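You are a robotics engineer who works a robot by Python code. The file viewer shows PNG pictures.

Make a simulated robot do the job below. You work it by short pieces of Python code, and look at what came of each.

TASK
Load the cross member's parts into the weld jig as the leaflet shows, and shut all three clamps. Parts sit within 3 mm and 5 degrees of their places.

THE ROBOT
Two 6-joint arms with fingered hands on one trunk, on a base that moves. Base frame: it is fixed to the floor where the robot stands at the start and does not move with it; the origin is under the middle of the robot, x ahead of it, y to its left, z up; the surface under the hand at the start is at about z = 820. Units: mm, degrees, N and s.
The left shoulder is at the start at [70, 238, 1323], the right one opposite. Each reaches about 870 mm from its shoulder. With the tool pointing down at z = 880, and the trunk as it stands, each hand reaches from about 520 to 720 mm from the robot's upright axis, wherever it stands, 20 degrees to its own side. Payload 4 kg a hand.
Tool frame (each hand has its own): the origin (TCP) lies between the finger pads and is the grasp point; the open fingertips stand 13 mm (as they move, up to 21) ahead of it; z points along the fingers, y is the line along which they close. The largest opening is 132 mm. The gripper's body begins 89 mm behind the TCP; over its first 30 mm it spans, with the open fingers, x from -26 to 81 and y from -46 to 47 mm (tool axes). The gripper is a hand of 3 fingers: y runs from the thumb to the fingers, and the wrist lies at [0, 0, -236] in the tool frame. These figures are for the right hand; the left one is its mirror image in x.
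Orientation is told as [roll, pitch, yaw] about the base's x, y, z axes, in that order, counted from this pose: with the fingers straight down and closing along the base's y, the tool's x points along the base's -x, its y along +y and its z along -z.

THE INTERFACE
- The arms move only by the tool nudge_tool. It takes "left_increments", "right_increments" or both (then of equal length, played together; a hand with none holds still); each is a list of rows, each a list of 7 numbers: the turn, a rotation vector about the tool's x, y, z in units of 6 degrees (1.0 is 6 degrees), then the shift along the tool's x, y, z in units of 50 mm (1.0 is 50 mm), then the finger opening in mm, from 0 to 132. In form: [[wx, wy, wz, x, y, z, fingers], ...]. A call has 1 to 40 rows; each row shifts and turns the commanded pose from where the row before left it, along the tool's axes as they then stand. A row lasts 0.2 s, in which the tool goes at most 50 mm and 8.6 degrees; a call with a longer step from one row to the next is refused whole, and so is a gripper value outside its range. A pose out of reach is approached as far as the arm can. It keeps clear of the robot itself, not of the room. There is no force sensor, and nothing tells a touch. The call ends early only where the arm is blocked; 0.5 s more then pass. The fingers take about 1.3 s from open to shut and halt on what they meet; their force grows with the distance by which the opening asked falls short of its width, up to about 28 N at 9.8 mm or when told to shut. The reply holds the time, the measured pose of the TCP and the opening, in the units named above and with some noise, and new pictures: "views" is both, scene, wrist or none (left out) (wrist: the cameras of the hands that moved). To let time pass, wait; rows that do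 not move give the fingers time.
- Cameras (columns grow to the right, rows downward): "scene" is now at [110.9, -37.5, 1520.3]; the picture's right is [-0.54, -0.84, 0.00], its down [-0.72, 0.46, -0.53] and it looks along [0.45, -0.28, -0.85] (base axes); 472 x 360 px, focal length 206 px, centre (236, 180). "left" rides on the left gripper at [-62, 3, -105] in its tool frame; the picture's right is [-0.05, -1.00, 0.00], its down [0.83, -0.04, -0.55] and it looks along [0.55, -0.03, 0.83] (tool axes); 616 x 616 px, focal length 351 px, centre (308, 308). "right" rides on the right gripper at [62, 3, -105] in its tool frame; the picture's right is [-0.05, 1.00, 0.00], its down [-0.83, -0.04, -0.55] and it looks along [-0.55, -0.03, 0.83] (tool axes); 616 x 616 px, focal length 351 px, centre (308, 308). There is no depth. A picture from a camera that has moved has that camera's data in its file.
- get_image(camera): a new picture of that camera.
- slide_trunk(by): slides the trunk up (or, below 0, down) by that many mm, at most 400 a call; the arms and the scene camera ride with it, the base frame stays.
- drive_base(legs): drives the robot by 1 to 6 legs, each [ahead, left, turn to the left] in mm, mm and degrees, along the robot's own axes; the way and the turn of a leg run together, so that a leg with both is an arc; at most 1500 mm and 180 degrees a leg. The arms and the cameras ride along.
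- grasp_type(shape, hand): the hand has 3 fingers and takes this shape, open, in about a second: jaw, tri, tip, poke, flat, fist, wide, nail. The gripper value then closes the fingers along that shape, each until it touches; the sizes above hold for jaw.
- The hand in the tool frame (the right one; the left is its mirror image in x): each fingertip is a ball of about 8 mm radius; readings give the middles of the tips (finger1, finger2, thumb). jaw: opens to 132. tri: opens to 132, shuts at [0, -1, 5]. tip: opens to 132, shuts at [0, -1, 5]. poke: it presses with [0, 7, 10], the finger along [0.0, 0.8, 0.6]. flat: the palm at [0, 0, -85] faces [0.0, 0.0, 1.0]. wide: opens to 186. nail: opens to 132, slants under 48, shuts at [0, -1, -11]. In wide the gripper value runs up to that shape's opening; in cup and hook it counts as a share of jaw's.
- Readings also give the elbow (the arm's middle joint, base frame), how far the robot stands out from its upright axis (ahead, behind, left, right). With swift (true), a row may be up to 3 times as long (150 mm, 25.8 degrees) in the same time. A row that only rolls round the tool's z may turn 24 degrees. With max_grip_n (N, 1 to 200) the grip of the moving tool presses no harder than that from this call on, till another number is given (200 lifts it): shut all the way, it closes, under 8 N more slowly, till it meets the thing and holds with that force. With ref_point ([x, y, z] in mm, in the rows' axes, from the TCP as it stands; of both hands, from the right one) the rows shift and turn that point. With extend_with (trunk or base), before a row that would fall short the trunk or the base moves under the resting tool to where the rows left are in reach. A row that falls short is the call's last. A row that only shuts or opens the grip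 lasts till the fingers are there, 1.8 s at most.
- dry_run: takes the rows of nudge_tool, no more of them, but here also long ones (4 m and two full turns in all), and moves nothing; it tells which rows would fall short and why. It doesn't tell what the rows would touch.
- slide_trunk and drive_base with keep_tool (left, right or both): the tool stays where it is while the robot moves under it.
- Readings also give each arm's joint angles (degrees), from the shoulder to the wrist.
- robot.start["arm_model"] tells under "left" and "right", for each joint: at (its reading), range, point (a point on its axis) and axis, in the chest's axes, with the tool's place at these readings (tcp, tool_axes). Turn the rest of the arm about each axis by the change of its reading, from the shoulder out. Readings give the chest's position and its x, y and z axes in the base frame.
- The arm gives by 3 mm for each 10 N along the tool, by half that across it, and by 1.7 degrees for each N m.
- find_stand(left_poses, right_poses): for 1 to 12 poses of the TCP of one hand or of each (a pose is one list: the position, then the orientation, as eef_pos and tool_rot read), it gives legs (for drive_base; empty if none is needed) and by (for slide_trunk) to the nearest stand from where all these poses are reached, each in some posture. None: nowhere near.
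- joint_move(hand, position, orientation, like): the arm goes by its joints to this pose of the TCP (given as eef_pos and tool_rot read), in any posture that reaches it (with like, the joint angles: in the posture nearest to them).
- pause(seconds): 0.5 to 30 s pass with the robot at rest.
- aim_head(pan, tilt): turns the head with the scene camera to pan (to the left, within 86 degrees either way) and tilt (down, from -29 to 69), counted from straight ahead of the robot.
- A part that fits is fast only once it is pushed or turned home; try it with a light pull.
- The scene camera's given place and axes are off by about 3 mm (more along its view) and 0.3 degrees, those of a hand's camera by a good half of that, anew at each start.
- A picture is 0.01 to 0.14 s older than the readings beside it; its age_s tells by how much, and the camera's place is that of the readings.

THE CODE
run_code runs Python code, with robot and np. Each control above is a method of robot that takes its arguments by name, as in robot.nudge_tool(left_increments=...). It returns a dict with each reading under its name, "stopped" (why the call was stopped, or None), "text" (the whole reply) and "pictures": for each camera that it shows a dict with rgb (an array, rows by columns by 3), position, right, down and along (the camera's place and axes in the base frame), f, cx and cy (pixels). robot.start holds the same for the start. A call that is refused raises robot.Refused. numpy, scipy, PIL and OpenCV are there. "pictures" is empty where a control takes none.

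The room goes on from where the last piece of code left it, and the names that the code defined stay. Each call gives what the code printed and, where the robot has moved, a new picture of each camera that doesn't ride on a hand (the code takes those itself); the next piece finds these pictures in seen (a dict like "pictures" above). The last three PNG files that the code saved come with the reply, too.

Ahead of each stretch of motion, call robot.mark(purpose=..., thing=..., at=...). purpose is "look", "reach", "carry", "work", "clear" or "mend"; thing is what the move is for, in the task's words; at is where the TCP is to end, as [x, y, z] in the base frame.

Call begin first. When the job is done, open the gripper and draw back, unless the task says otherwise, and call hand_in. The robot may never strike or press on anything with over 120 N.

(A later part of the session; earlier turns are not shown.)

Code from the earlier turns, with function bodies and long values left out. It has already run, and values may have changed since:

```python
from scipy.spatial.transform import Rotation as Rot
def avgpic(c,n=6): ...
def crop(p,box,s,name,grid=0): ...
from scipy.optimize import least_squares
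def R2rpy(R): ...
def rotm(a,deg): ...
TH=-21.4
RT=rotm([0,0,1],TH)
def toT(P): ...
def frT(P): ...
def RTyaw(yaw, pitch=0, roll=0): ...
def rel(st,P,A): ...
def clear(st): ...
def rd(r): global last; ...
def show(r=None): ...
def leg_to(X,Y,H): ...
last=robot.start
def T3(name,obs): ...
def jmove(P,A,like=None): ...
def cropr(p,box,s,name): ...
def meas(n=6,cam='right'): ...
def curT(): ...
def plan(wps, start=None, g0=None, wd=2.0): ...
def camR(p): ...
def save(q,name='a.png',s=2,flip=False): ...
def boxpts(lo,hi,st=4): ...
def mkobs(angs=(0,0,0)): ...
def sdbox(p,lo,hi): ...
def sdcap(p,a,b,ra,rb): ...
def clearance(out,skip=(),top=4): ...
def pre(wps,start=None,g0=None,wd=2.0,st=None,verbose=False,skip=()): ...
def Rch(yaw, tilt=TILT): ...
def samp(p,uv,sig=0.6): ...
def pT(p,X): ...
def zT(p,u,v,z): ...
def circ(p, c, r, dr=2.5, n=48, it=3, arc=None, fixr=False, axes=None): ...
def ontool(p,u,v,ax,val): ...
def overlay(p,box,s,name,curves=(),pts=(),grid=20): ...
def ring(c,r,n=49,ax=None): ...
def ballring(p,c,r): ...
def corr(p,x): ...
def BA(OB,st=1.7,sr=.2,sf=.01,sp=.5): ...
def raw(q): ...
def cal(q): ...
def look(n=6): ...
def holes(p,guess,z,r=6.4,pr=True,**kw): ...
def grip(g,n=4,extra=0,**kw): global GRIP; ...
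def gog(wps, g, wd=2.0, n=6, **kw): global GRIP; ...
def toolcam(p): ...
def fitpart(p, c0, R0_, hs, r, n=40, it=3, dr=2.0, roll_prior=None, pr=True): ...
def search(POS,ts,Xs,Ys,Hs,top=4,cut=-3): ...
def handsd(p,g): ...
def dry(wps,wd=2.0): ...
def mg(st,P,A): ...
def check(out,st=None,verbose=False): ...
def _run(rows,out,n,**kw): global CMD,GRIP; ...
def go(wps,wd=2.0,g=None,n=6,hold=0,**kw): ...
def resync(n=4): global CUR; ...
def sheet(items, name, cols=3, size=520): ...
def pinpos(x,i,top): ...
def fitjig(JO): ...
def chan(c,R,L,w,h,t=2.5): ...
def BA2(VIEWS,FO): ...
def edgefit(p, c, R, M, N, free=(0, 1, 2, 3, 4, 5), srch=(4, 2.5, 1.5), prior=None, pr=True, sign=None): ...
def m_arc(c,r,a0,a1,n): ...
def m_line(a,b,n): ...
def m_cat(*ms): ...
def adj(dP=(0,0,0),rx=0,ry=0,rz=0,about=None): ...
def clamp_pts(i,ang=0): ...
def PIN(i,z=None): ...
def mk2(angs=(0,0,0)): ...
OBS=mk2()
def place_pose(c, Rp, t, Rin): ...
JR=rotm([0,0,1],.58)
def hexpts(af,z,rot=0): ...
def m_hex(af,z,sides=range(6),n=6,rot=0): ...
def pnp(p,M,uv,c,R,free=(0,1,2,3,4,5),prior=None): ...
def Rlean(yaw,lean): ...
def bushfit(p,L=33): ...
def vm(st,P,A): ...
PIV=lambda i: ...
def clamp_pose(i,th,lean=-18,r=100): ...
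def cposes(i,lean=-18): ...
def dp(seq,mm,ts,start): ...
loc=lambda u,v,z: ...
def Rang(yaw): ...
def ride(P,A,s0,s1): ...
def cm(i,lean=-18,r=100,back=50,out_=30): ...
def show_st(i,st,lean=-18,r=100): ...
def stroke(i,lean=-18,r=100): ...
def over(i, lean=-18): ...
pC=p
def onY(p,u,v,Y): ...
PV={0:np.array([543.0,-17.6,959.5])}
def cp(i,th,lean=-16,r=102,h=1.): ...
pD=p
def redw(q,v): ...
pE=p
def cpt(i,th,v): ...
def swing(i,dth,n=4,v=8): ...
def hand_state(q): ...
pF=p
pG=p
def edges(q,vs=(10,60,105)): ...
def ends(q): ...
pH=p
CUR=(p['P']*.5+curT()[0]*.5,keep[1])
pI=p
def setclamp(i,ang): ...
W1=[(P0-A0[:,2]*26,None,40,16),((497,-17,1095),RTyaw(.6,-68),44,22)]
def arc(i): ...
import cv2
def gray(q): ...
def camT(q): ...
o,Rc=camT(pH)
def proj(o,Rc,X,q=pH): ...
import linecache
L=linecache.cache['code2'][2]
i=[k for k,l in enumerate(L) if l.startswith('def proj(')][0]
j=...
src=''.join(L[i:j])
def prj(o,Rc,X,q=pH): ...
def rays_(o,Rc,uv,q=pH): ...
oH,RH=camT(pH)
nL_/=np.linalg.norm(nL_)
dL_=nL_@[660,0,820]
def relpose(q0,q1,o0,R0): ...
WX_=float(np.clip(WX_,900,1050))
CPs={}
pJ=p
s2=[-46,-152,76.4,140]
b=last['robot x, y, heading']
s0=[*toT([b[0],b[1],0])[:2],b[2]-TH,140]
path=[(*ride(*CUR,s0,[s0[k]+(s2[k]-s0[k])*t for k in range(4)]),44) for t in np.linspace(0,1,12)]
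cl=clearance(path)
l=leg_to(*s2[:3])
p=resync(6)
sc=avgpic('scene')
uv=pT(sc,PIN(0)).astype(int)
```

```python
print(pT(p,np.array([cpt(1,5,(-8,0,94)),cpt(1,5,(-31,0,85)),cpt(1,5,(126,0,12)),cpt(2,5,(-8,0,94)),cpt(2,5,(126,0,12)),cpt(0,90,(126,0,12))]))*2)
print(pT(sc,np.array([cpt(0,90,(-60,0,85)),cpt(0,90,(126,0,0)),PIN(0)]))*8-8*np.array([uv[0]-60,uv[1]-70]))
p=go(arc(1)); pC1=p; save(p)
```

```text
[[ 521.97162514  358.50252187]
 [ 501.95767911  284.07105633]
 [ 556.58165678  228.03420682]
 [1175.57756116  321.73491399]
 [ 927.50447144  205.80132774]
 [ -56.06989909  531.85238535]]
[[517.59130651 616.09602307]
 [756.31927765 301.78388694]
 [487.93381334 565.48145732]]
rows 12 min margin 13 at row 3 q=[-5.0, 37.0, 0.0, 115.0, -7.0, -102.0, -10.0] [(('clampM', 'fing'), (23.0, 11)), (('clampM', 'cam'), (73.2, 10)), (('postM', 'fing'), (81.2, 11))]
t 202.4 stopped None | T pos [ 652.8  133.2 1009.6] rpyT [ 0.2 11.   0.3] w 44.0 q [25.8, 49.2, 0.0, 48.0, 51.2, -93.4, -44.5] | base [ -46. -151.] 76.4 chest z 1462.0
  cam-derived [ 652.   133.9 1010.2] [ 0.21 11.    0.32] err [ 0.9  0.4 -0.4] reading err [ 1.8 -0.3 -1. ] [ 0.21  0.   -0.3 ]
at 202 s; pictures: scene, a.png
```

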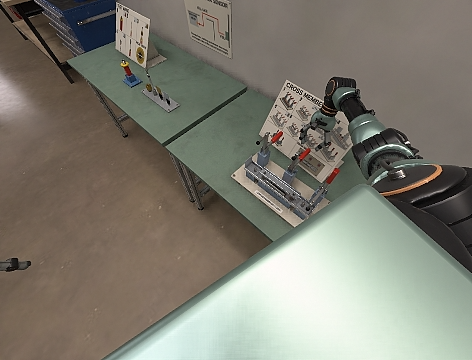

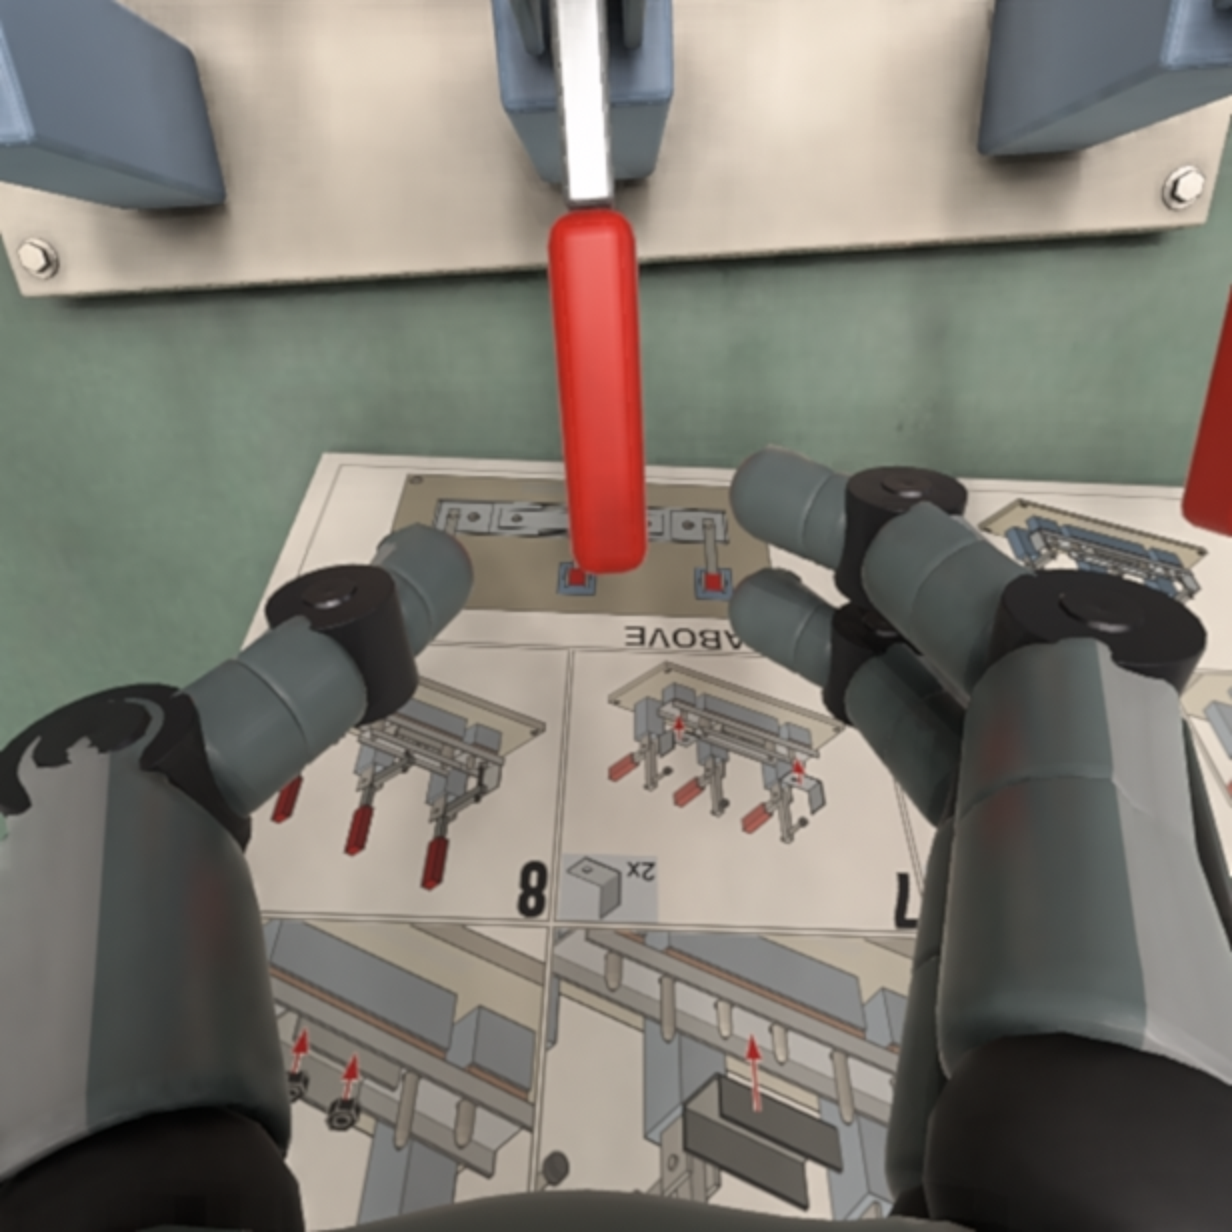

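```python
def hpos(q,z=974):
    im=q['rgb'].astype(float); m=(im[...,0]-im[...,1]*1.6>20)[:,275:325]; r=np.where(m.sum(1)>12)[0]; r=r[(r>60)&(r<380)]
    v0,v1=r.min(),r.max()+1; o=[]
    for v in (v0+25,v1-20):
        a,b=redw(q,v); o.append(zT(q,(a+b)/2,v,z)); w=zT(q,b,v,z)[1]-zT(q,a,v,z)[1]
    return np.array([(zT(q,298,v0,z)[0]+zT(q,305,v1,z)[0])/2,(o[0][1]+o[1][1])/2,w])
print(hpos(pC),hpos(pD),hpos(pC1), 'hand',pD['P'])
h0=hpos(pD); h1=hpos(pC1)
Pg=np.array([h1[0]+(pD['P'][0]-h0[0])-.5,h1[1]+.3,969.0])+(CUR[0]-pC1['P']); Ag=cp(1,5)[1]; print(Pg,cp(1,5)[0])
p=go([(Pg-Ag[:,2]*12,Ag,40,20),(Pg,Ag,34,9)],g=0); pE1=p; save(p); print(hand_state(p),hand_state(pE))
```

```text
[631.46333857 -16.66309617  16.9358476 ] [631.82542846 -17.02887403  16.02124255] [628.9389151  133.72484705  16.79129876] hand [645.94447709 -17.53235872 970.15723473]
[642.23621989 133.65609978 969.06559564] [643.00109121 133.42002242 969.38608046]
rows 5 min margin 22 at row 0 q=[27.0, 48.0, 0.0, 47.0, 50.0, -93.0, -45.0] [(('clampM', 'fing'), (8.4, 4)), (('clampM', 'cam'), (34.1, 4)), (('postM', 'fing'), (59.4, 4))]
t 205.6 stopped None | T pos [645.4 133.6 968.7] rpyT [ 0.1 11.   0.8] w 15.4 q [26.0, 45.8, 0.0, 43.2, 48.4, -88.7, -47.0] | base [ -46. -151.] 76.4 chest z 1462.3
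  cam-derived [644.3 133.5 968.3] [ 0.15 11.02  0.81] err [ 2.  -0.2 -0.7] reading err [ 3.2 -0.  -0.4] [0.14 0.02 0.2 ]
(116, 347, (np.int64(266), np.int64(324)), (np.int64(281), np.int64(327))) (120, 346, (np.int64(266), np.int64(322)), (np.int64(281), np.int64(327)))
at 206 s; pictures: scene, a.png
```

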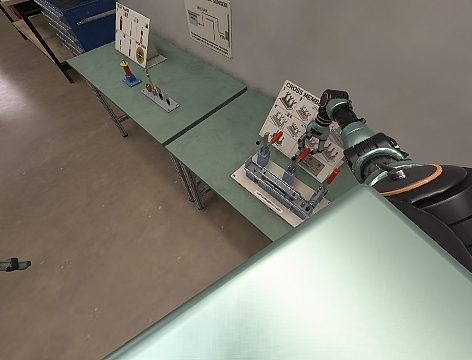

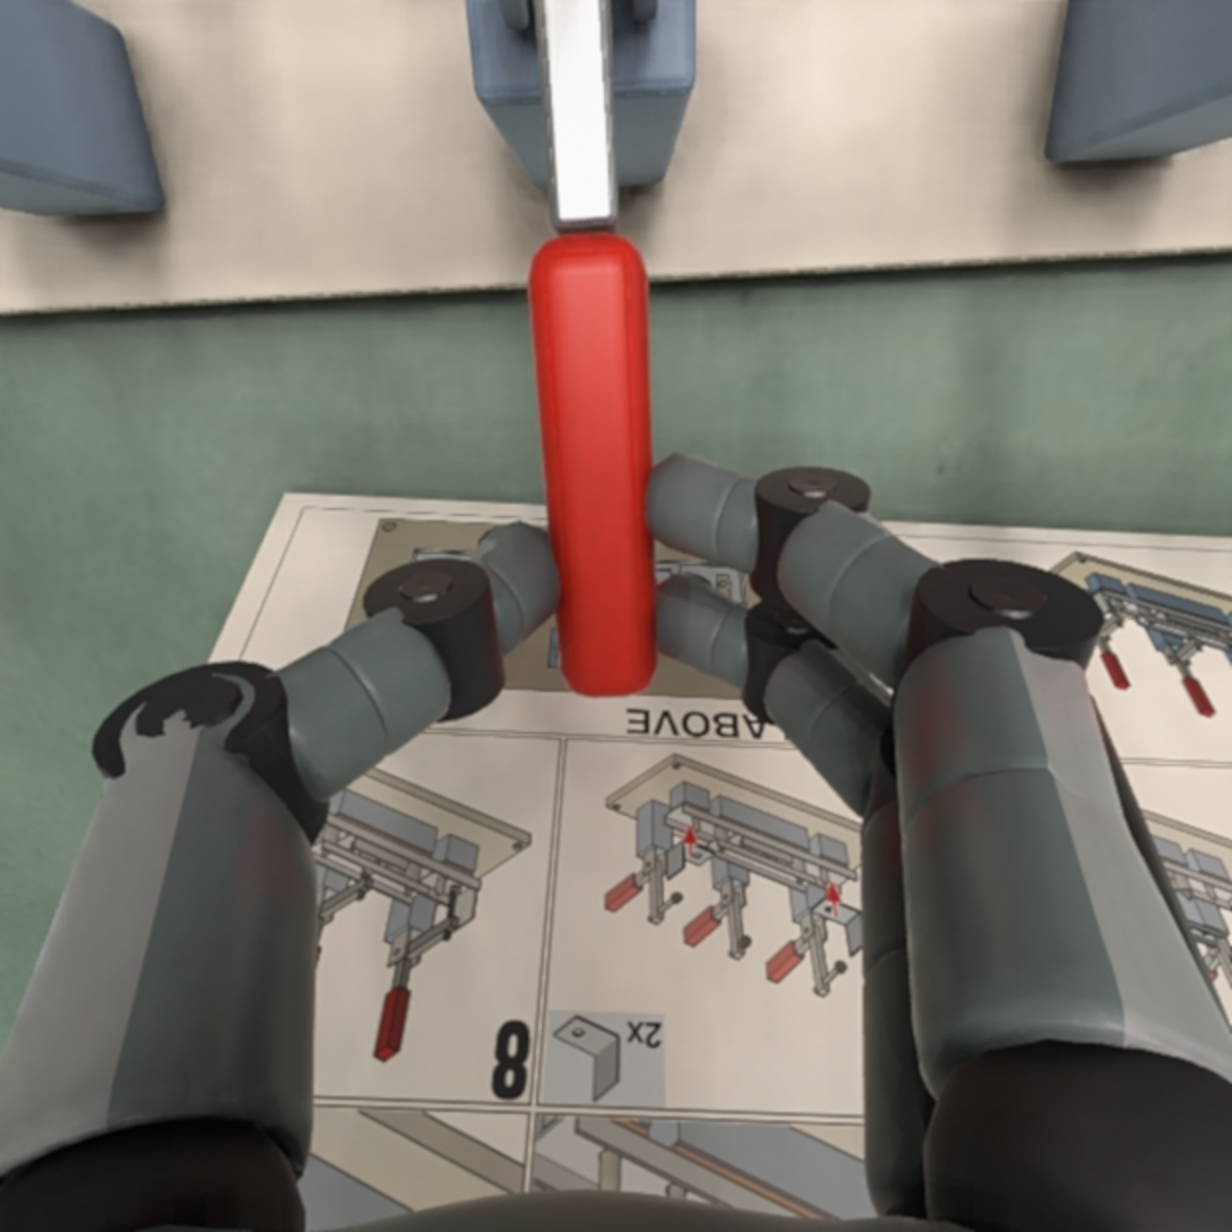

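```python
PV[1]=CUR[0]+JR@[-102.4,0,-11.3]; print(PV[1])
OBS.pop('clampM')
W=swing(1,78,n=10,v=18); P_,A_=CUR
for t in (83,88.5):
    D=rotm(JR@[0,1,0],-t); W.append((PV[1]+D@(P_-PV[1]),D@A_,0,9))
robot.mark(purpose='work',thing='shut the middle clamp',at=frT(W[-1][0]).tolist())
p=go(W); pH1=p; save(p); print(hand_state(p),edges(p),ends(p)); print(edges(pH),ends(pH))
```

```text
[541.02051243 132.56694202 957.51849264]
rows 16 min margin 23 at row 8 q=[-7.0, 35.0, 0.0, 107.0, -10.0, -92.0, -8.0] [(('postM', 'fing'), (58.0, 5)), (('cap', 'cam'), (58.3, 15)), (('small', 'cam'), (73.0, 15))]
t 209.2 stopped None | T pos [ 533.7  132.3 1059.3] rpyT [ -0.8 -77.4   1.7] w 14.8 q [-11.6, 7.1, 0.0, 101.2, -70.2, -77.2, -2.5] | base [ -46. -151.] 76.4 chest z 1462.5
  cam-derived [ 533.8  131.2 1058.6] [ -0.97 -77.25   1.85] err [ 1.4 -1.3 -1.5] reading err [ 1.3 -0.2 -0.9] [-0.09  0.24  0.24]
(118, 345, (np.int64(267), np.int64(324)), (np.int64(281), np.int64(328))) [(268.71, 36.94), (272.28, 39.91), (275.65, 33.99)] [120.38, 346.42]
[(268.87, 36.44), (272.3, 35.46), (275.63, 33.72)] [122.74, 346.1]
at 209 s; pictures: scene, a.png
```

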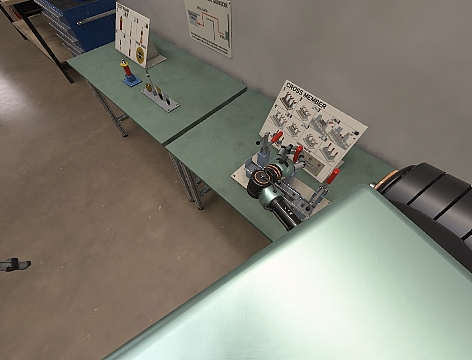

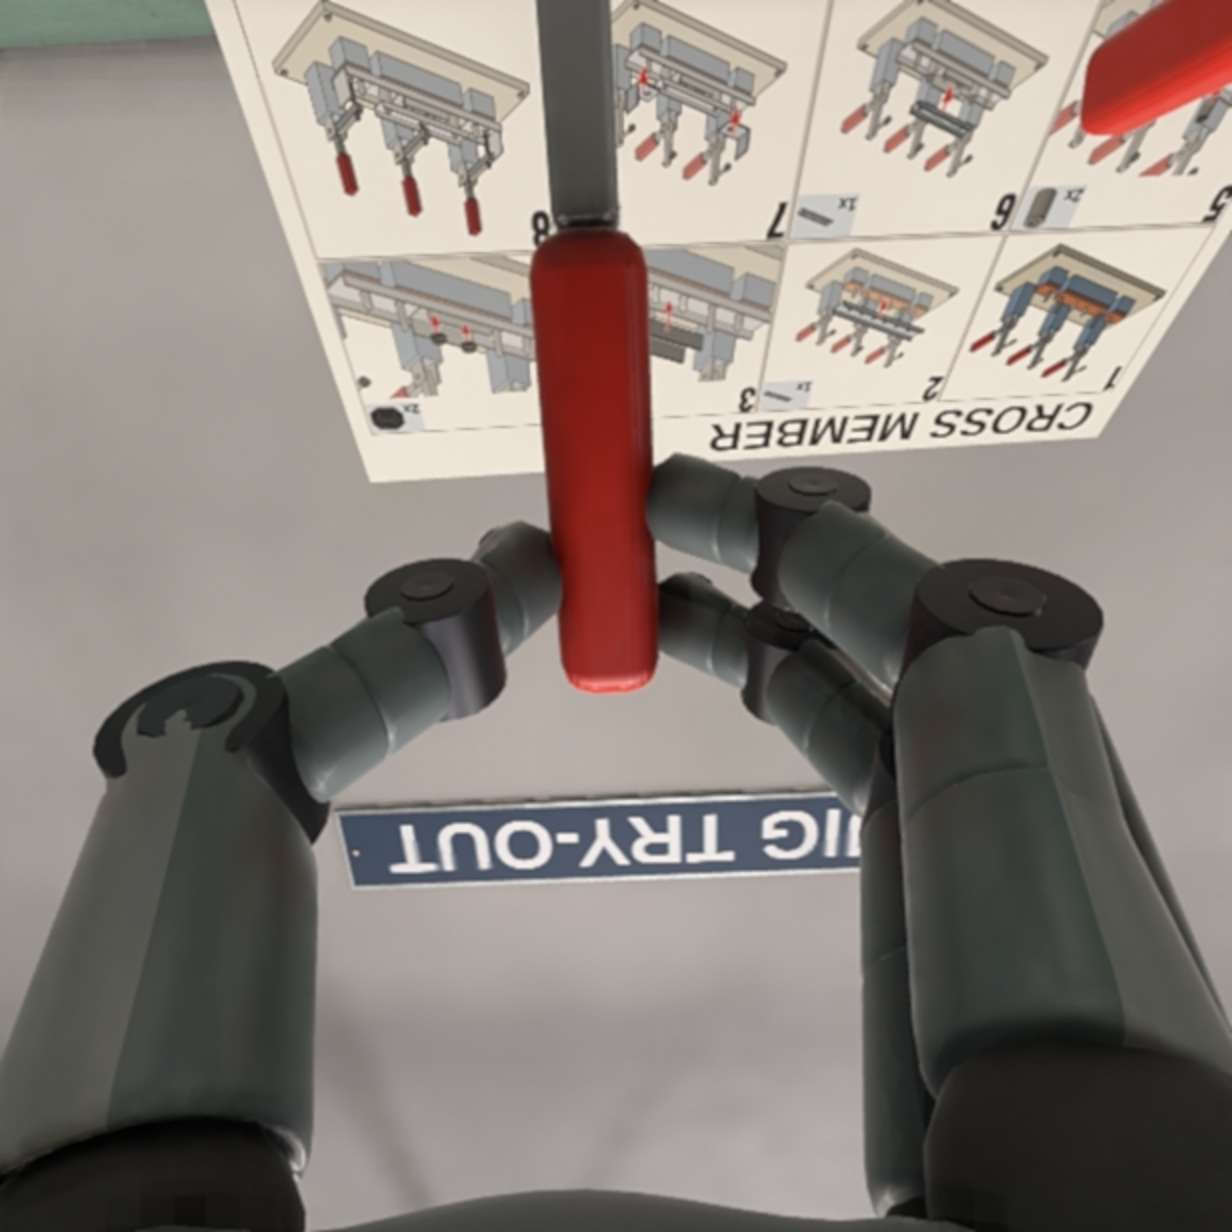

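```python
robot.mark(purpose='clear',thing='middle clamp handle',at=frT([497,133,1095]).tolist())
setclamp(1,92); setclamp(0,92)
keep=CUR; p=_run([[0,0,0,0,0,0,36]],None,4); CUR=keep; pI1=p; print(hand_state(p),hand_state(pI))
P0,A0=CUR
p=go([(P0-A0[:,2]*26,None,40,16),((495,133,1095),RTyaw(.6,-68),44,22)]); pJ1=p
print(hand_state(pJ1),hand_state(pJ),pJ['P'])
s3=[-47.5,-2,76.4,140]; print(clear(np.array([s3])))
robot.mark(purpose='reach',thing='left clamp handle',at=frT(cp(2,5)[0]).tolist())
b=last['robot x, y, heading']; s0=[*toT([b[0],b[1],0])[:2],b[2]-TH,140]; print(s0)
path=[(*ride(*CUR,s0,[s0[k]+(s3[k]-s0[k])*t for k in range(4)]),44) for t in np.linspace(0,1,12)]
cl=clearance(path); print(cl); assert cl[0][1][0]>12
l=leg_to(*s3[:3]); print(l)
r=rd(robot.drive_base(legs=[l])); show(); p=resync(6); pK1=p; print(CUR[0],R2rpy(CUR[1])); save(p)
sc=avgpic('scene'); uv=pT(sc,PIN(2)).astype(int); crop(sc,(uv[0]-60,uv[1]-70,uv[0]+60,uv[1]+50),8,'b.png')
```

```text
t 211.2 stopped None | T pos [ 532.9  131.7 1060.1] rpyT [ -1.  -77.4   1.7] w 35.2 q [-11.4, 7.1, 0.0, 100.9, -70.2, -77.2, -2.5] | base [ -46. -151.] 76.4 chest z 1462.7
(115, 341, (np.int64(269), np.int64(325)), (np.int64(282), np.int64(329))) (113, 343, (np.int64(270), np.int64(327)), (np.int64(283), np.int64(331)))
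rows 6 min margin 22 at row 3 q=[-12.0, 3.0, 0.0, 109.0, -68.0, -79.0, -11.0] [(('clampM', 'fing'), (9.5, 0)), (('clampM', 'cam'), (37.1, 0)), (('cap', 'cam'), (59.3, 0))]
t 212.6 stopped None | T pos [ 494.6  132.  1096.1] rpyT [ -0.3 -68.1   0.7] w 42.2 q [-11.6, 2.6, 0.0, 114.7, -63.0, -83.3, -17.0] | base [ -46. -151.] 76.4 chest z 1462.7
  cam-derived [ 494.1  132.3 1095.5] [ -0.16 -68.07   0.61] err [-0.9 -0.7  0.5] reading err [-0.4 -1.   1.1] [-0.06 -0.07 -0.13]
(61, 242, (np.int64(276), np.int64(317)), (np.int64(240), np.int64(370))) (61, 242, (np.int64(278), np.int64(318)), (np.int64(240), np.int64(370))) [ 496.32034429  -16.2116223  1094.70088588]
[ True]
[np.float64(-45.73956217662291), np.float64(-151.3220818383452), 76.4, 140]
[(('clampM', 'fing'), (19.5, 2)), (('clampL', 'fing'), (28.7, 9)), (('clampL', 'palm'), (85.0, 7)), (('clampL', 'cam'), (86.0, 9))]
[144.72128700229499, 36.82298676461231, 7.105427357601002e-15]
t 214.7 stopped None | T pos [ 492.3  283.9 1096.5] rpyT [ -0.4 -68.1   0.7] w 42.2 q [-11.7, 2.6, 0.0, 114.8, -63.0, -83.3, -17.0] | base [-49.   3.] 76.2 chest z 1462.0
[ 492.42354827  284.10188573 1096.33300198] [ -0.33800337 -68.10883899   0.65576423]
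at 215 s; pictures: scene, a.png, b.png
```

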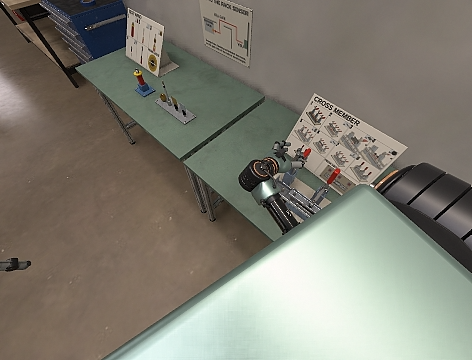

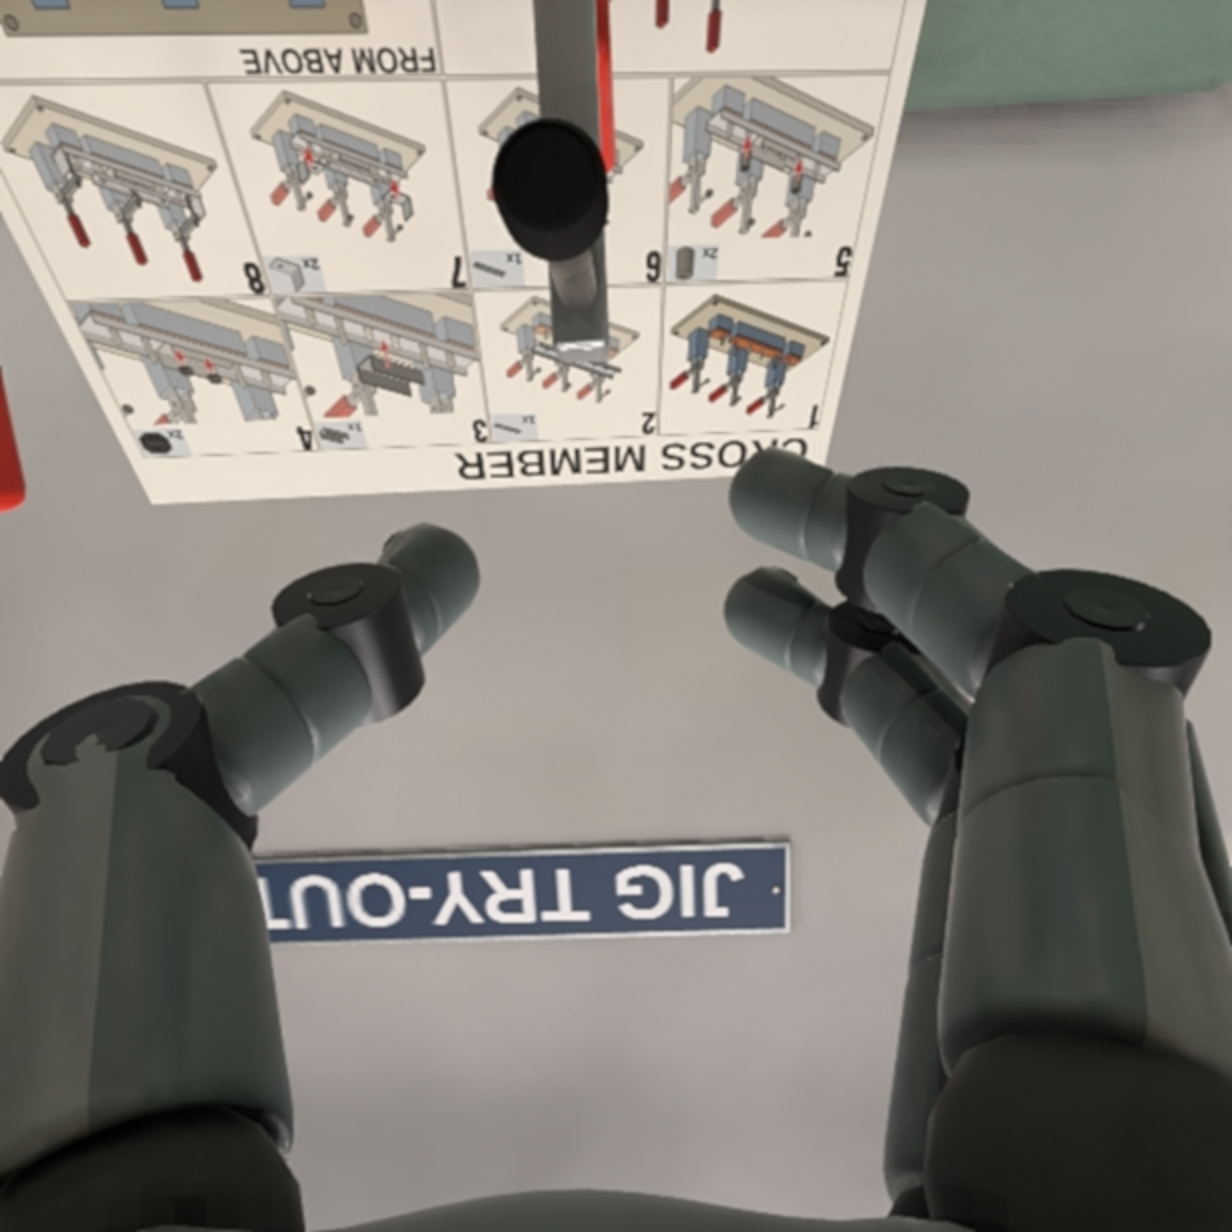

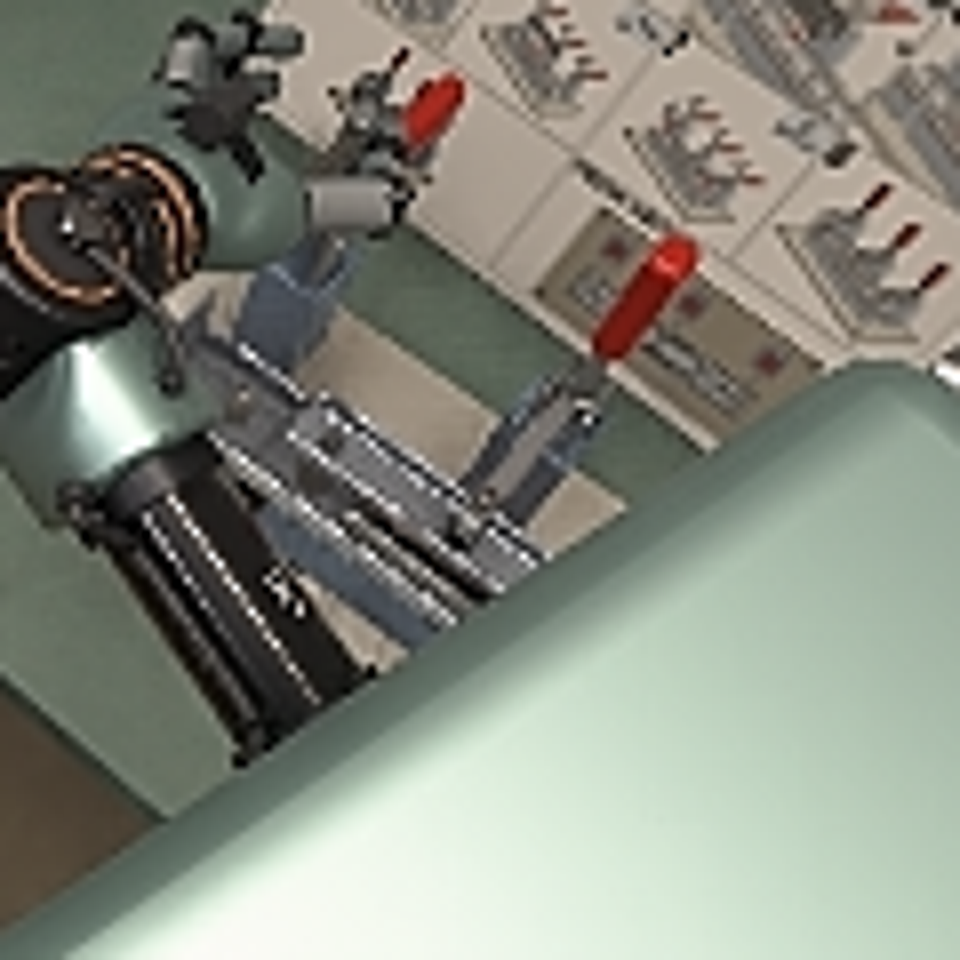

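```python
PV[2]=PV[1]+JR@[0,150,0]+[0,.8,1]; setclamp(2,5)
print(pT(p,np.array([cpt(2,5,(-8,0,94)),cpt(2,5,(-63,0,85))]))*2)
out=pre(arc(2)); cl=clearance(out); assert cl[0][1][0]>15
p=go(arc(2)); pC2=p; save(p); print(hpos(pC2),hpos(pC1),pC1['P'])
```

```text
[[591.89680286 330.30017795]
 [563.06985725 125.86978842]]
rows 12 min margin 14 at row 3 q=[-5.0, 39.0, 0.0, 115.0, -5.0, -101.0, -9.0] [(('clampL', 'fing'), (23.0, 11)), (('clampL', 'cam'), (62.4, 3)), (('postL', 'fing'), (79.3, 11)), (('clampL', 'palm'), (79.7, 1))]
rows 12 min margin 14 at row 3 q=[-5.0, 39.0, 0.0, 115.0, -5.0, -101.0, -9.0] [(('clampL', 'fing'), (23.0, 11)), (('clampL', 'cam'), (62.4, 3)), (('postL', 'fing'), (79.3, 11))]
t 218.1 stopped None | T pos [ 649.9  285.2 1009.4] rpyT [ 0.3 11.   0.6] w 44.1 q [25.8, 49.0, 0.0, 48.3, 51.0, -93.4, -44.4] | base [-49.   2.] 76.2 chest z 1463.0
  cam-derived [ 649.7  283.7 1009.6] [ 0.2  10.95  0.54] err [ 0.7 -0.8 -0.1] reading err [ 0.9  0.7 -0.2] [ 0.2  -0.05 -0.08]
[628.16687917 281.31132599  16.33554766] [628.9389151  133.72484705  16.79129876] [ 651.95219147  133.88329104 1010.23527297]
at 218 s; pictures: scene, a.png
```

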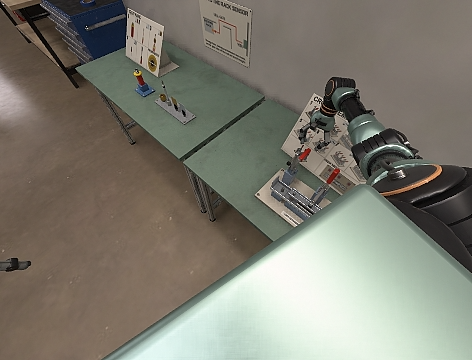

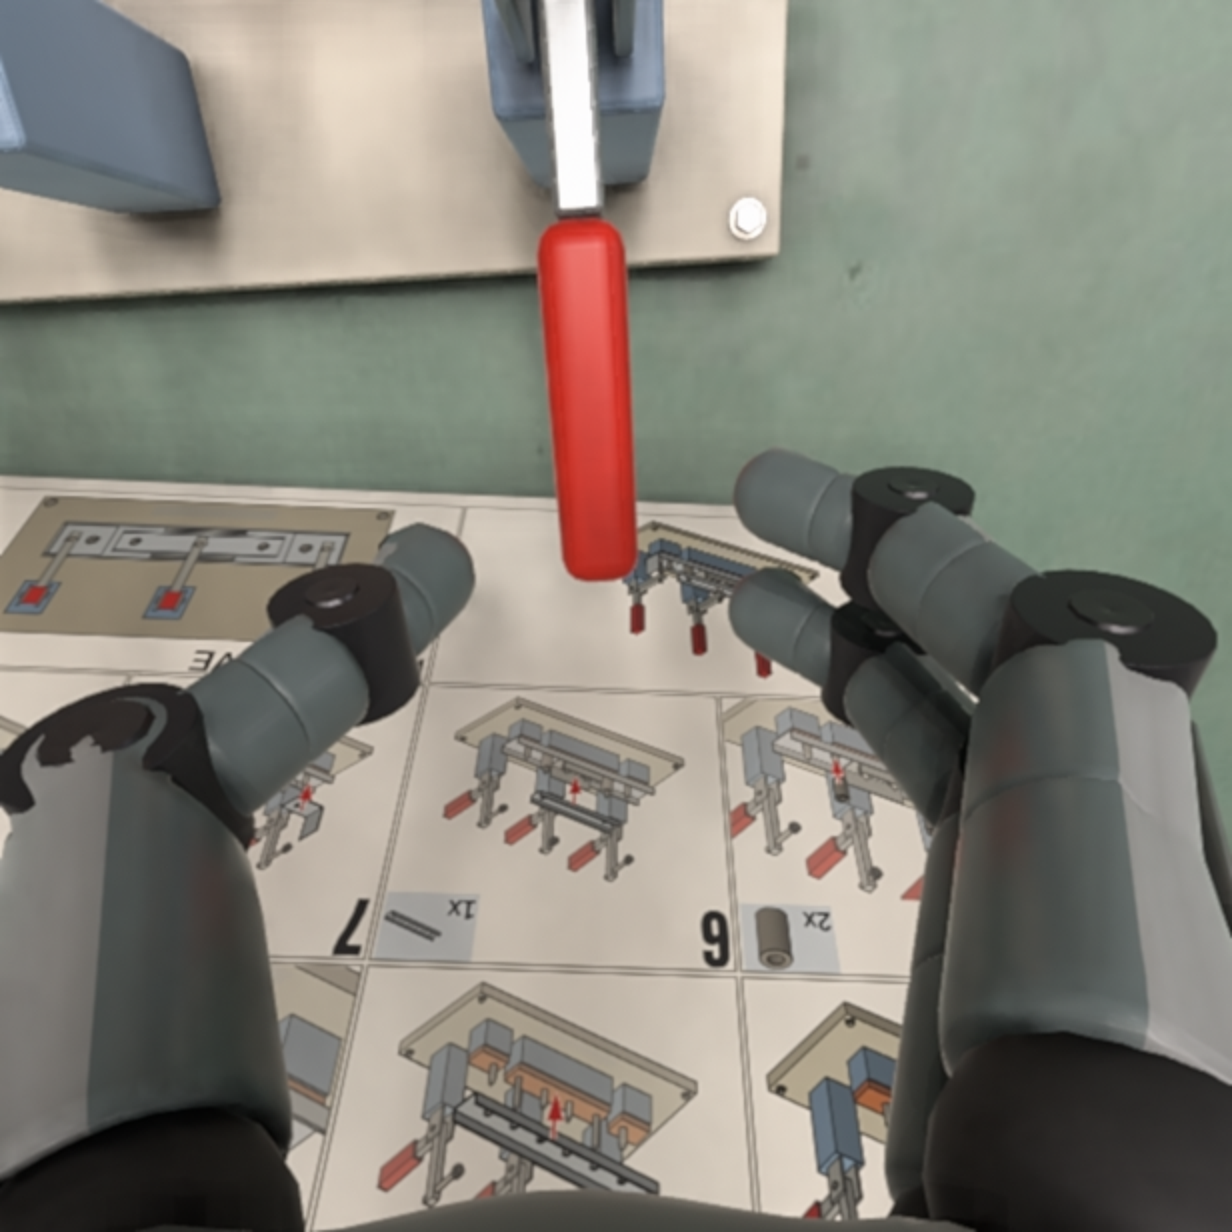

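```python
h2=hpos(pC2)
Pg=np.array([h2[0]+(pD['P'][0]-h0[0])-.7,h2[1]+.3,968.6])+(CUR[0]-pC2['P']); Ag=cp(2,5)[1]; print(Pg)
p=go([(Pg-Ag[:,2]*12,Ag,40,20),(Pg,Ag,34,9)],g=0); pE2=p; save(p); print(hand_state(p),hand_state(pE1),hand_state(pE))
```

```text
[641.24070224 282.37541298 968.60472822]
rows 5 min margin 22 at row 0 q=[27.0, 48.0, 0.0, 47.0, 50.0, -93.0, -45.0] [(('clampL', 'fing'), (6.5, 4)), (('clampL', 'cam'), (35.2, 4)), (('postL', 'fing'), (58.2, 4))]
t 220.8 stopped None | T pos [641.3 282.9 967.5] rpyT [ 0.  11.4  0.5] w 13.4 q [26.5, 45.6, 0.0, 42.2, 48.3, -88.8, -47.2] | base [-49.   2.] 76.2 chest z 1463.0
  cam-derived [642.  283.7 968.5] [ 0.06 11.36  0.42] err [ 0.8  1.3 -0.1] reading err [ 0.1  0.5 -1.1] [ 0.06  0.36 -0.17]
(125, 352, (np.int64(265), np.int64(322)), (np.int64(280), np.int64(327))) (116, 347, (np.int64(266), np.int64(324)), (np.int64(281), np.int64(327))) (120, 346, (np.int64(266), np.int64(322)), (np.int64(281), np.int64(327)))
at 221 s; pictures: scene, a.png
```

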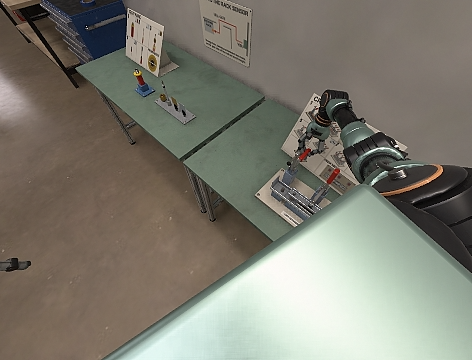

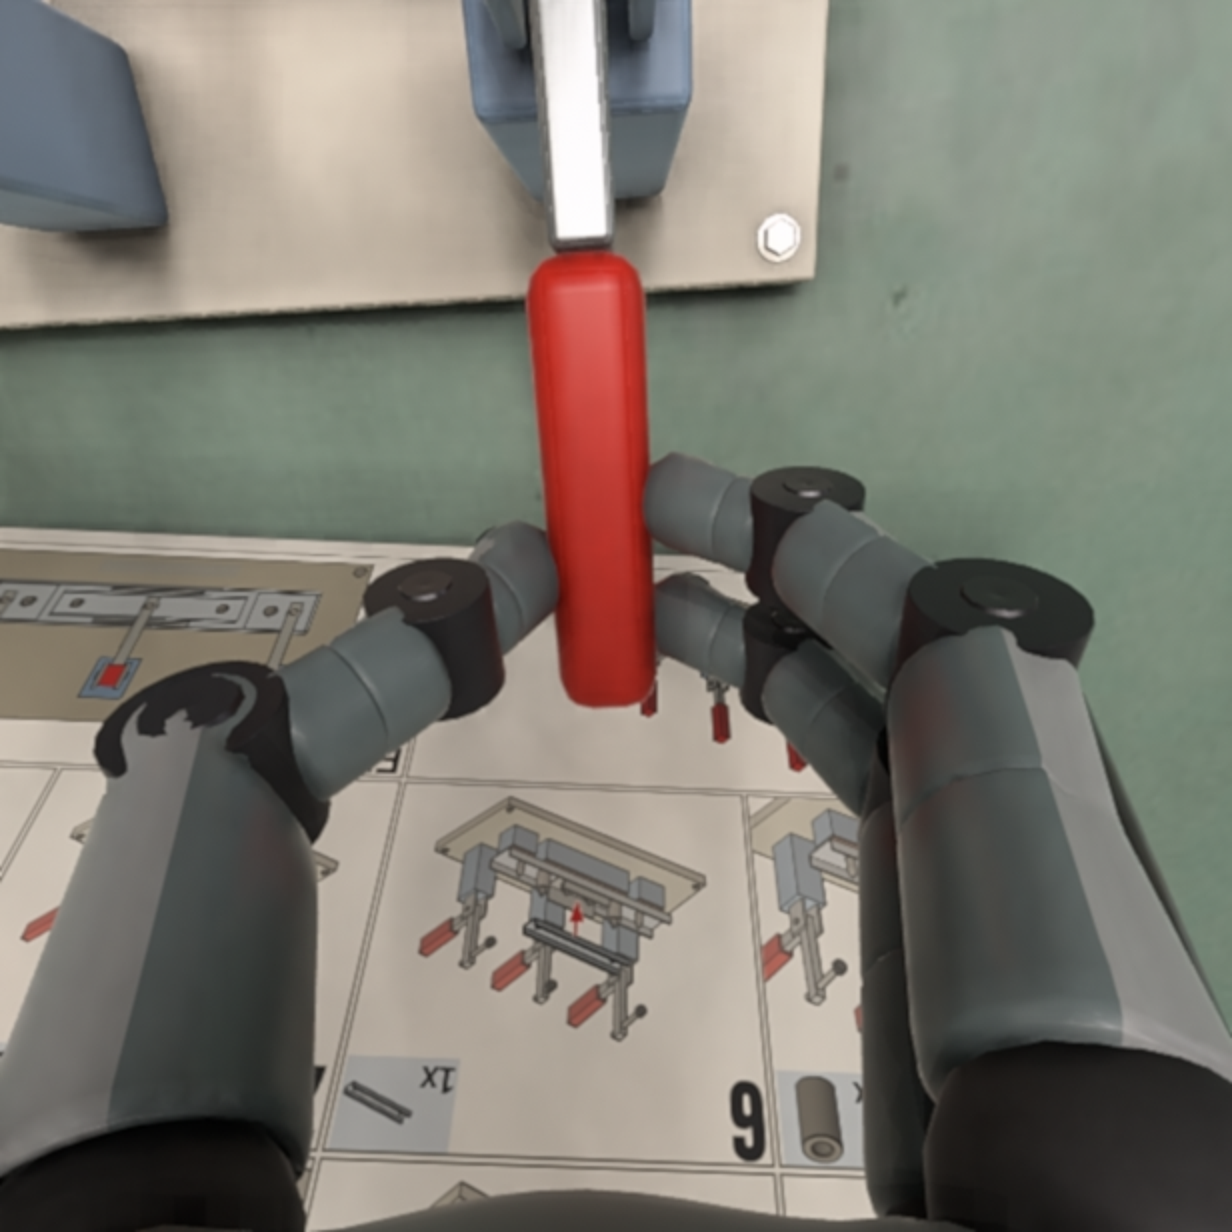

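```python
PV[2]=CUR[0]+JR@[-100.2,0,-11.7]; print(PV[2])
OBS.pop('clampL')
W=swing(2,78,n=10,v=18); P_,A_=CUR
for t in (83,88.7):
    D=rotm(JR@[0,1,0],-t); W.append((PV[2]+D@(P_-PV[2]),D@A_,0,9))
robot.mark(purpose='work',thing='shut the left clamp',at=frT(W[-1][0]).tolist())
p=go(W); pH2=p; save(p); print(hand_state(p),edges(p),ends(p))
```

```text
[541.23396937 281.76553241 956.62575711]
rows 16 min margin 24 at row 8 q=[-7.0, 35.0, 0.0, 107.0, -10.0, -91.0, -8.0] [(('angL', 'cam'), (44.2, 15)), (('postL', 'fing'), (55.4, 6)), (('cap', 'cam'), (63.1, 15))]
t 224.3 stopped None | T pos [ 531.7  281.8 1056.6] rpyT [  1.  -77.8  -0.4] w 13.6 q [-11.5, 7.0, 0.0, 100.2, -71.0, -77.0, -1.1] | base [-49.   2.] 76.2 chest z 1463.0
  cam-derived [ 532.4  280.3 1056.8] [  1.07 -77.76  -0.4 ] err [ 0.6 -1.4 -0.2] reading err [-0.1  0.2 -0.5] [ 0.15 -0.31  0.05]
(128, 351, (np.int64(265), np.int64(322)), (np.int64(280), np.int64(328))) [(265.34, 37.09), (264.87, 39.91), (273.2, 33.86)] [126.96, 352.93]
at 224 s; pictures: scene, a.png
```

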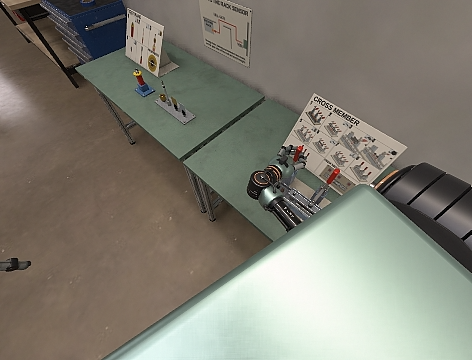

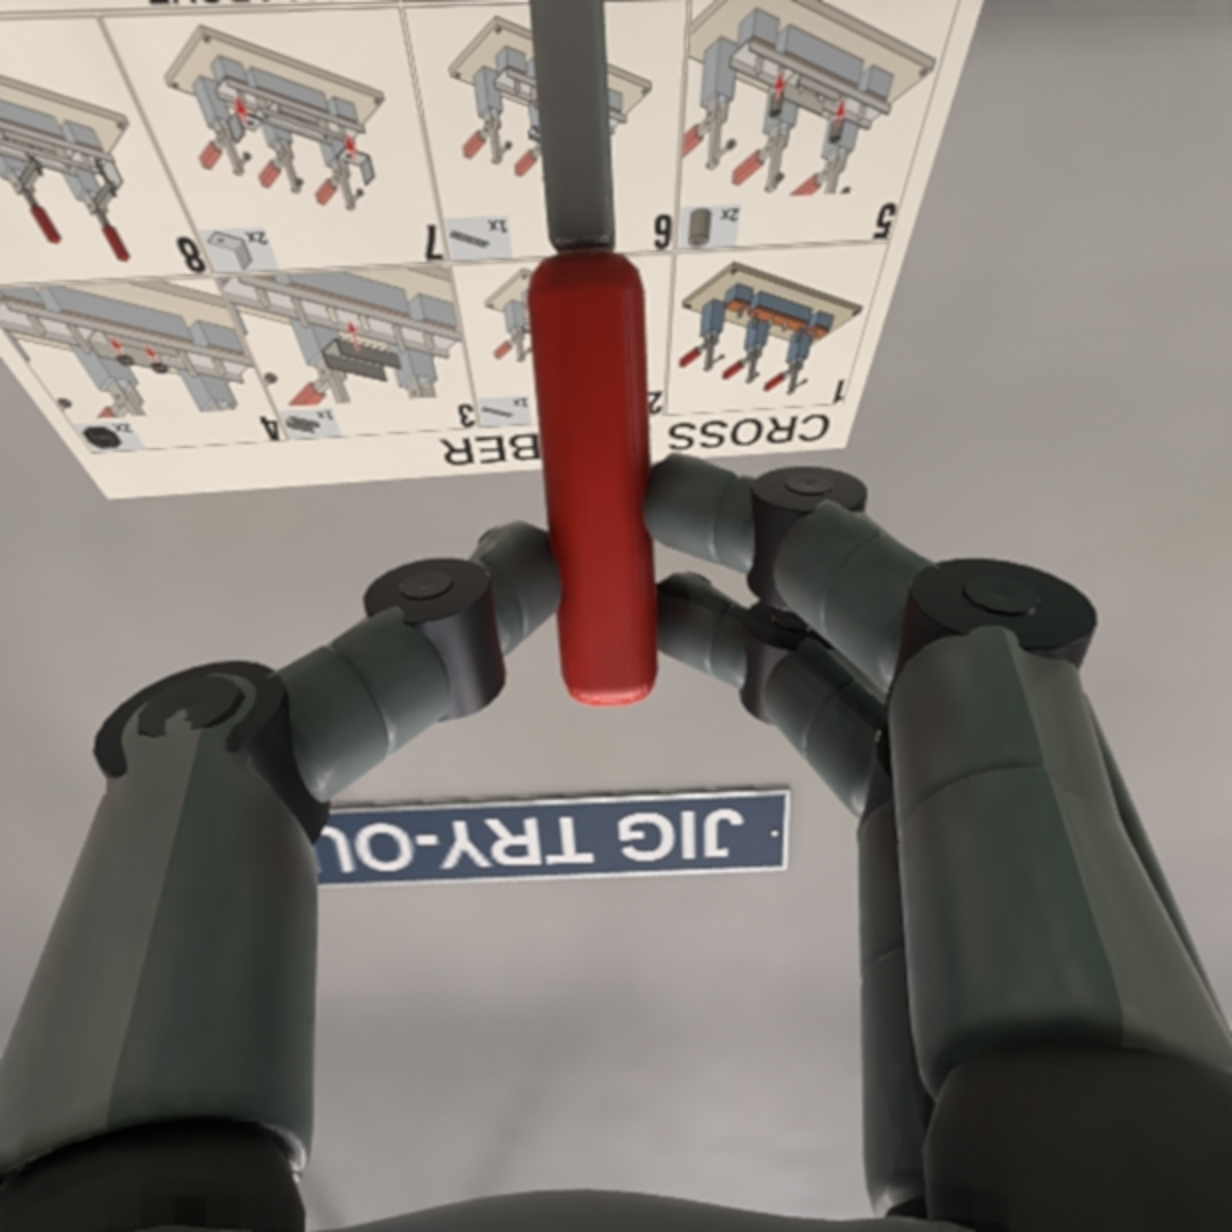

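```python
robot.mark(purpose='clear',thing='left clamp handle',at=frT([400,280,1100]).tolist())
setclamp(2,92)
keep=CUR; p=_run([[0,0,0,0,0,0,36]],None,4); CUR=keep; pI2=p; print(hand_state(p))
oc,Rc_=camT(p); mo=p['A'].T@(oc-p['P']); mR=p['A'].T@Rc_
KP=np.array([[432,-38,895],[432,302,895],[457,-38,950],[457,302,950],[540,-17,1085],[540,283,1085]],float)
st3=np.array([[-49,2,76.2,140.]]); res=[]
for X in range(320,441,20):
  for Y in range(180,361,20):
    for Z in range(1020,1161,20):
      for pit in (-60,-50,-40,-30,-20):
        for yaw in (-45,-30,-15,0):
            P=np.array([X,Y,Z],float);A=RTyaw(yaw,pit); uvv=prj(P+A@mo,A@mR,KP)
            if uvv[:4].min()<8 or uvv[:4,0].max()>608 or uvv[:4,1].max()>235: continue
            m=vm(st3,P,A)[0]
            if m>8: res.append((round(np.linalg.norm(P-CUR[0])+abs(yaw)*1.5+(77+pit)*1.5),round(m),X,Y,Z,pit,yaw,uvv.round().astype(int).tolist()))
res.sort(); print(len(res)); [print(r) for r in res[:10]]
```

```text
t 226.2 stopped None | T pos [ 530.9  281.6 1056.5] rpyT [  0.3 -77.7   0.3] w 37.1 q [-11.2, 7.0, 0.0, 100.0, -70.8, -77.1, -1.3] | base [-49.   2.] 76.2 chest z 1461.8
(128, 349, (np.int64(268), np.int64(324)), (np.int64(282), np.int64(330)))
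0
at 226 s; pictures: scene
```

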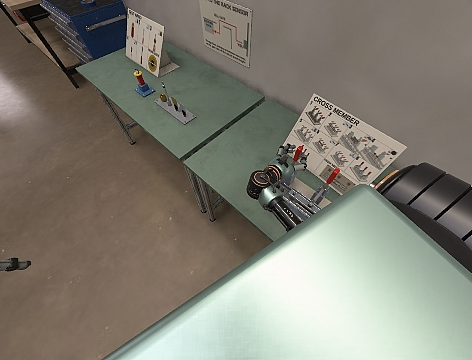

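```python
res=[]
for X in range(240,441,20):
  for Y in range(160,421,20):
    for Z in range(940,1161,20):
      for pit in (-65,-55,-45,-35,-25,-15):
        for yaw in (-40,-25,-10,0):
            P=np.array([X,Y,Z],float);A=RTyaw(yaw,pit); uvv=prj(P+A@mo,A@mR,KP)
            if uvv[:4].min()<5 or uvv[:4,0].max()>610 or uvv[:4,1].max()>300: continue
            m=vm(st3,P,A)[0]
            if m>6: res.append((round(np.linalg.norm(P-CUR[0])+abs(yaw)*1.5+(77+pit)*1.5),round(m),X,Y,Z,pit,yaw,uvv.round().astype(int).tolist()))
res.sort(); print(len(res)); [print(r) for r in res[:14]]
print(); [print(r) for r in [r for r in res if max(u[1] for u in r[-1][:4])<245][:8]]
```

```text
53
(204, 6, 440, 320, 980, -65, -40, [[14, 190], [232, 25], [54, 247], [294, 206], [157, 357], [369, 427]])
(211, 7, 440, 340, 980, -65, -40, [[10, 193], [198, 51], [49, 248], [260, 212], [149, 355], [344, 419]])
(212, 7, 440, 280, 960, -65, -40, [[27, 206], [333, 39], [69, 266], [384, 253], [175, 379], [427, 477]])
(213, 8, 440, 300, 960, -65, -40, [[22, 209], [279, 69], [63, 267], [336, 255], [166, 376], [397, 465]])
(217, 9, 440, 320, 960, -65, -40, [[17, 211], [236, 92], [57, 267], [296, 256], [158, 373], [370, 454]])
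(221, 8, 440, 360, 980, -65, -40, [[6, 196], [170, 71], [44, 249], [232, 217], [142, 352], [322, 411]])
(224, 9, 440, 340, 960, -65, -40, [[13, 213], [203, 110], [52, 267], [263, 258], [151, 370], [345, 445]])
(226, 6, 420, 280, 960, -65, -40, [[54, 207], [373, 67], [92, 265], [410, 251], [190, 374], [440, 461]])
(226, 7, 440, 340, 980, -55, -40, [[26, 237], [210, 83], [56, 290], [263, 229], [145, 401], [348, 458]])
(227, 7, 420, 300, 960, -65, -40, [[48, 210], [321, 90], [85, 266], [365, 253], [182, 371], [410, 451]])
(231, 6, 420, 320, 960, -65, -40, [[43, 212], [280, 108], [79, 266], [327, 255], [174, 368], [384, 442]])
(235, 7, 400, 240, 1000, -45, -25, [[18, 222], [466, 29], [45, 292], [485, 182], [137, 442], [482, 464]])
(236, 8, 440, 360, 980, -55, -40, [[22, 240], [185, 105], [51, 291], [236, 237], [138, 399], [324, 452]])
(237, 6, 420, 340, 960, -65, -40, [[38, 214], [245, 123], [73, 266], [294, 256], [166, 366], [360, 433]])

(250, 8, 380, 200, 1060, -35, -10, [[13, 156], [482, 49], [25, 234], [491, 152], [97, 420], [473, 399]])
(250, 8, 420, 220, 1120, -15, -10, [[26, 166], [410, 67], [17, 225], [426, 131], [37, 413], [443, 360]])
(258, 8, 400, 160, 1040, -35, -10, [[24, 146], [585, 16], [38, 235], [595, 138], [117, 443], [559, 426]])
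(260, 7, 420, 220, 1140, -15, -10, [[37, 156], [404, 60], [29, 212], [420, 120], [49, 390], [435, 335]])
(261, 7, 380, 180, 1060, -35, -10, [[34, 151], [518, 41], [46, 230], [527, 146], [117, 419], [504, 397]])
at 226 s; pictures: none, as the robot has not moved
```

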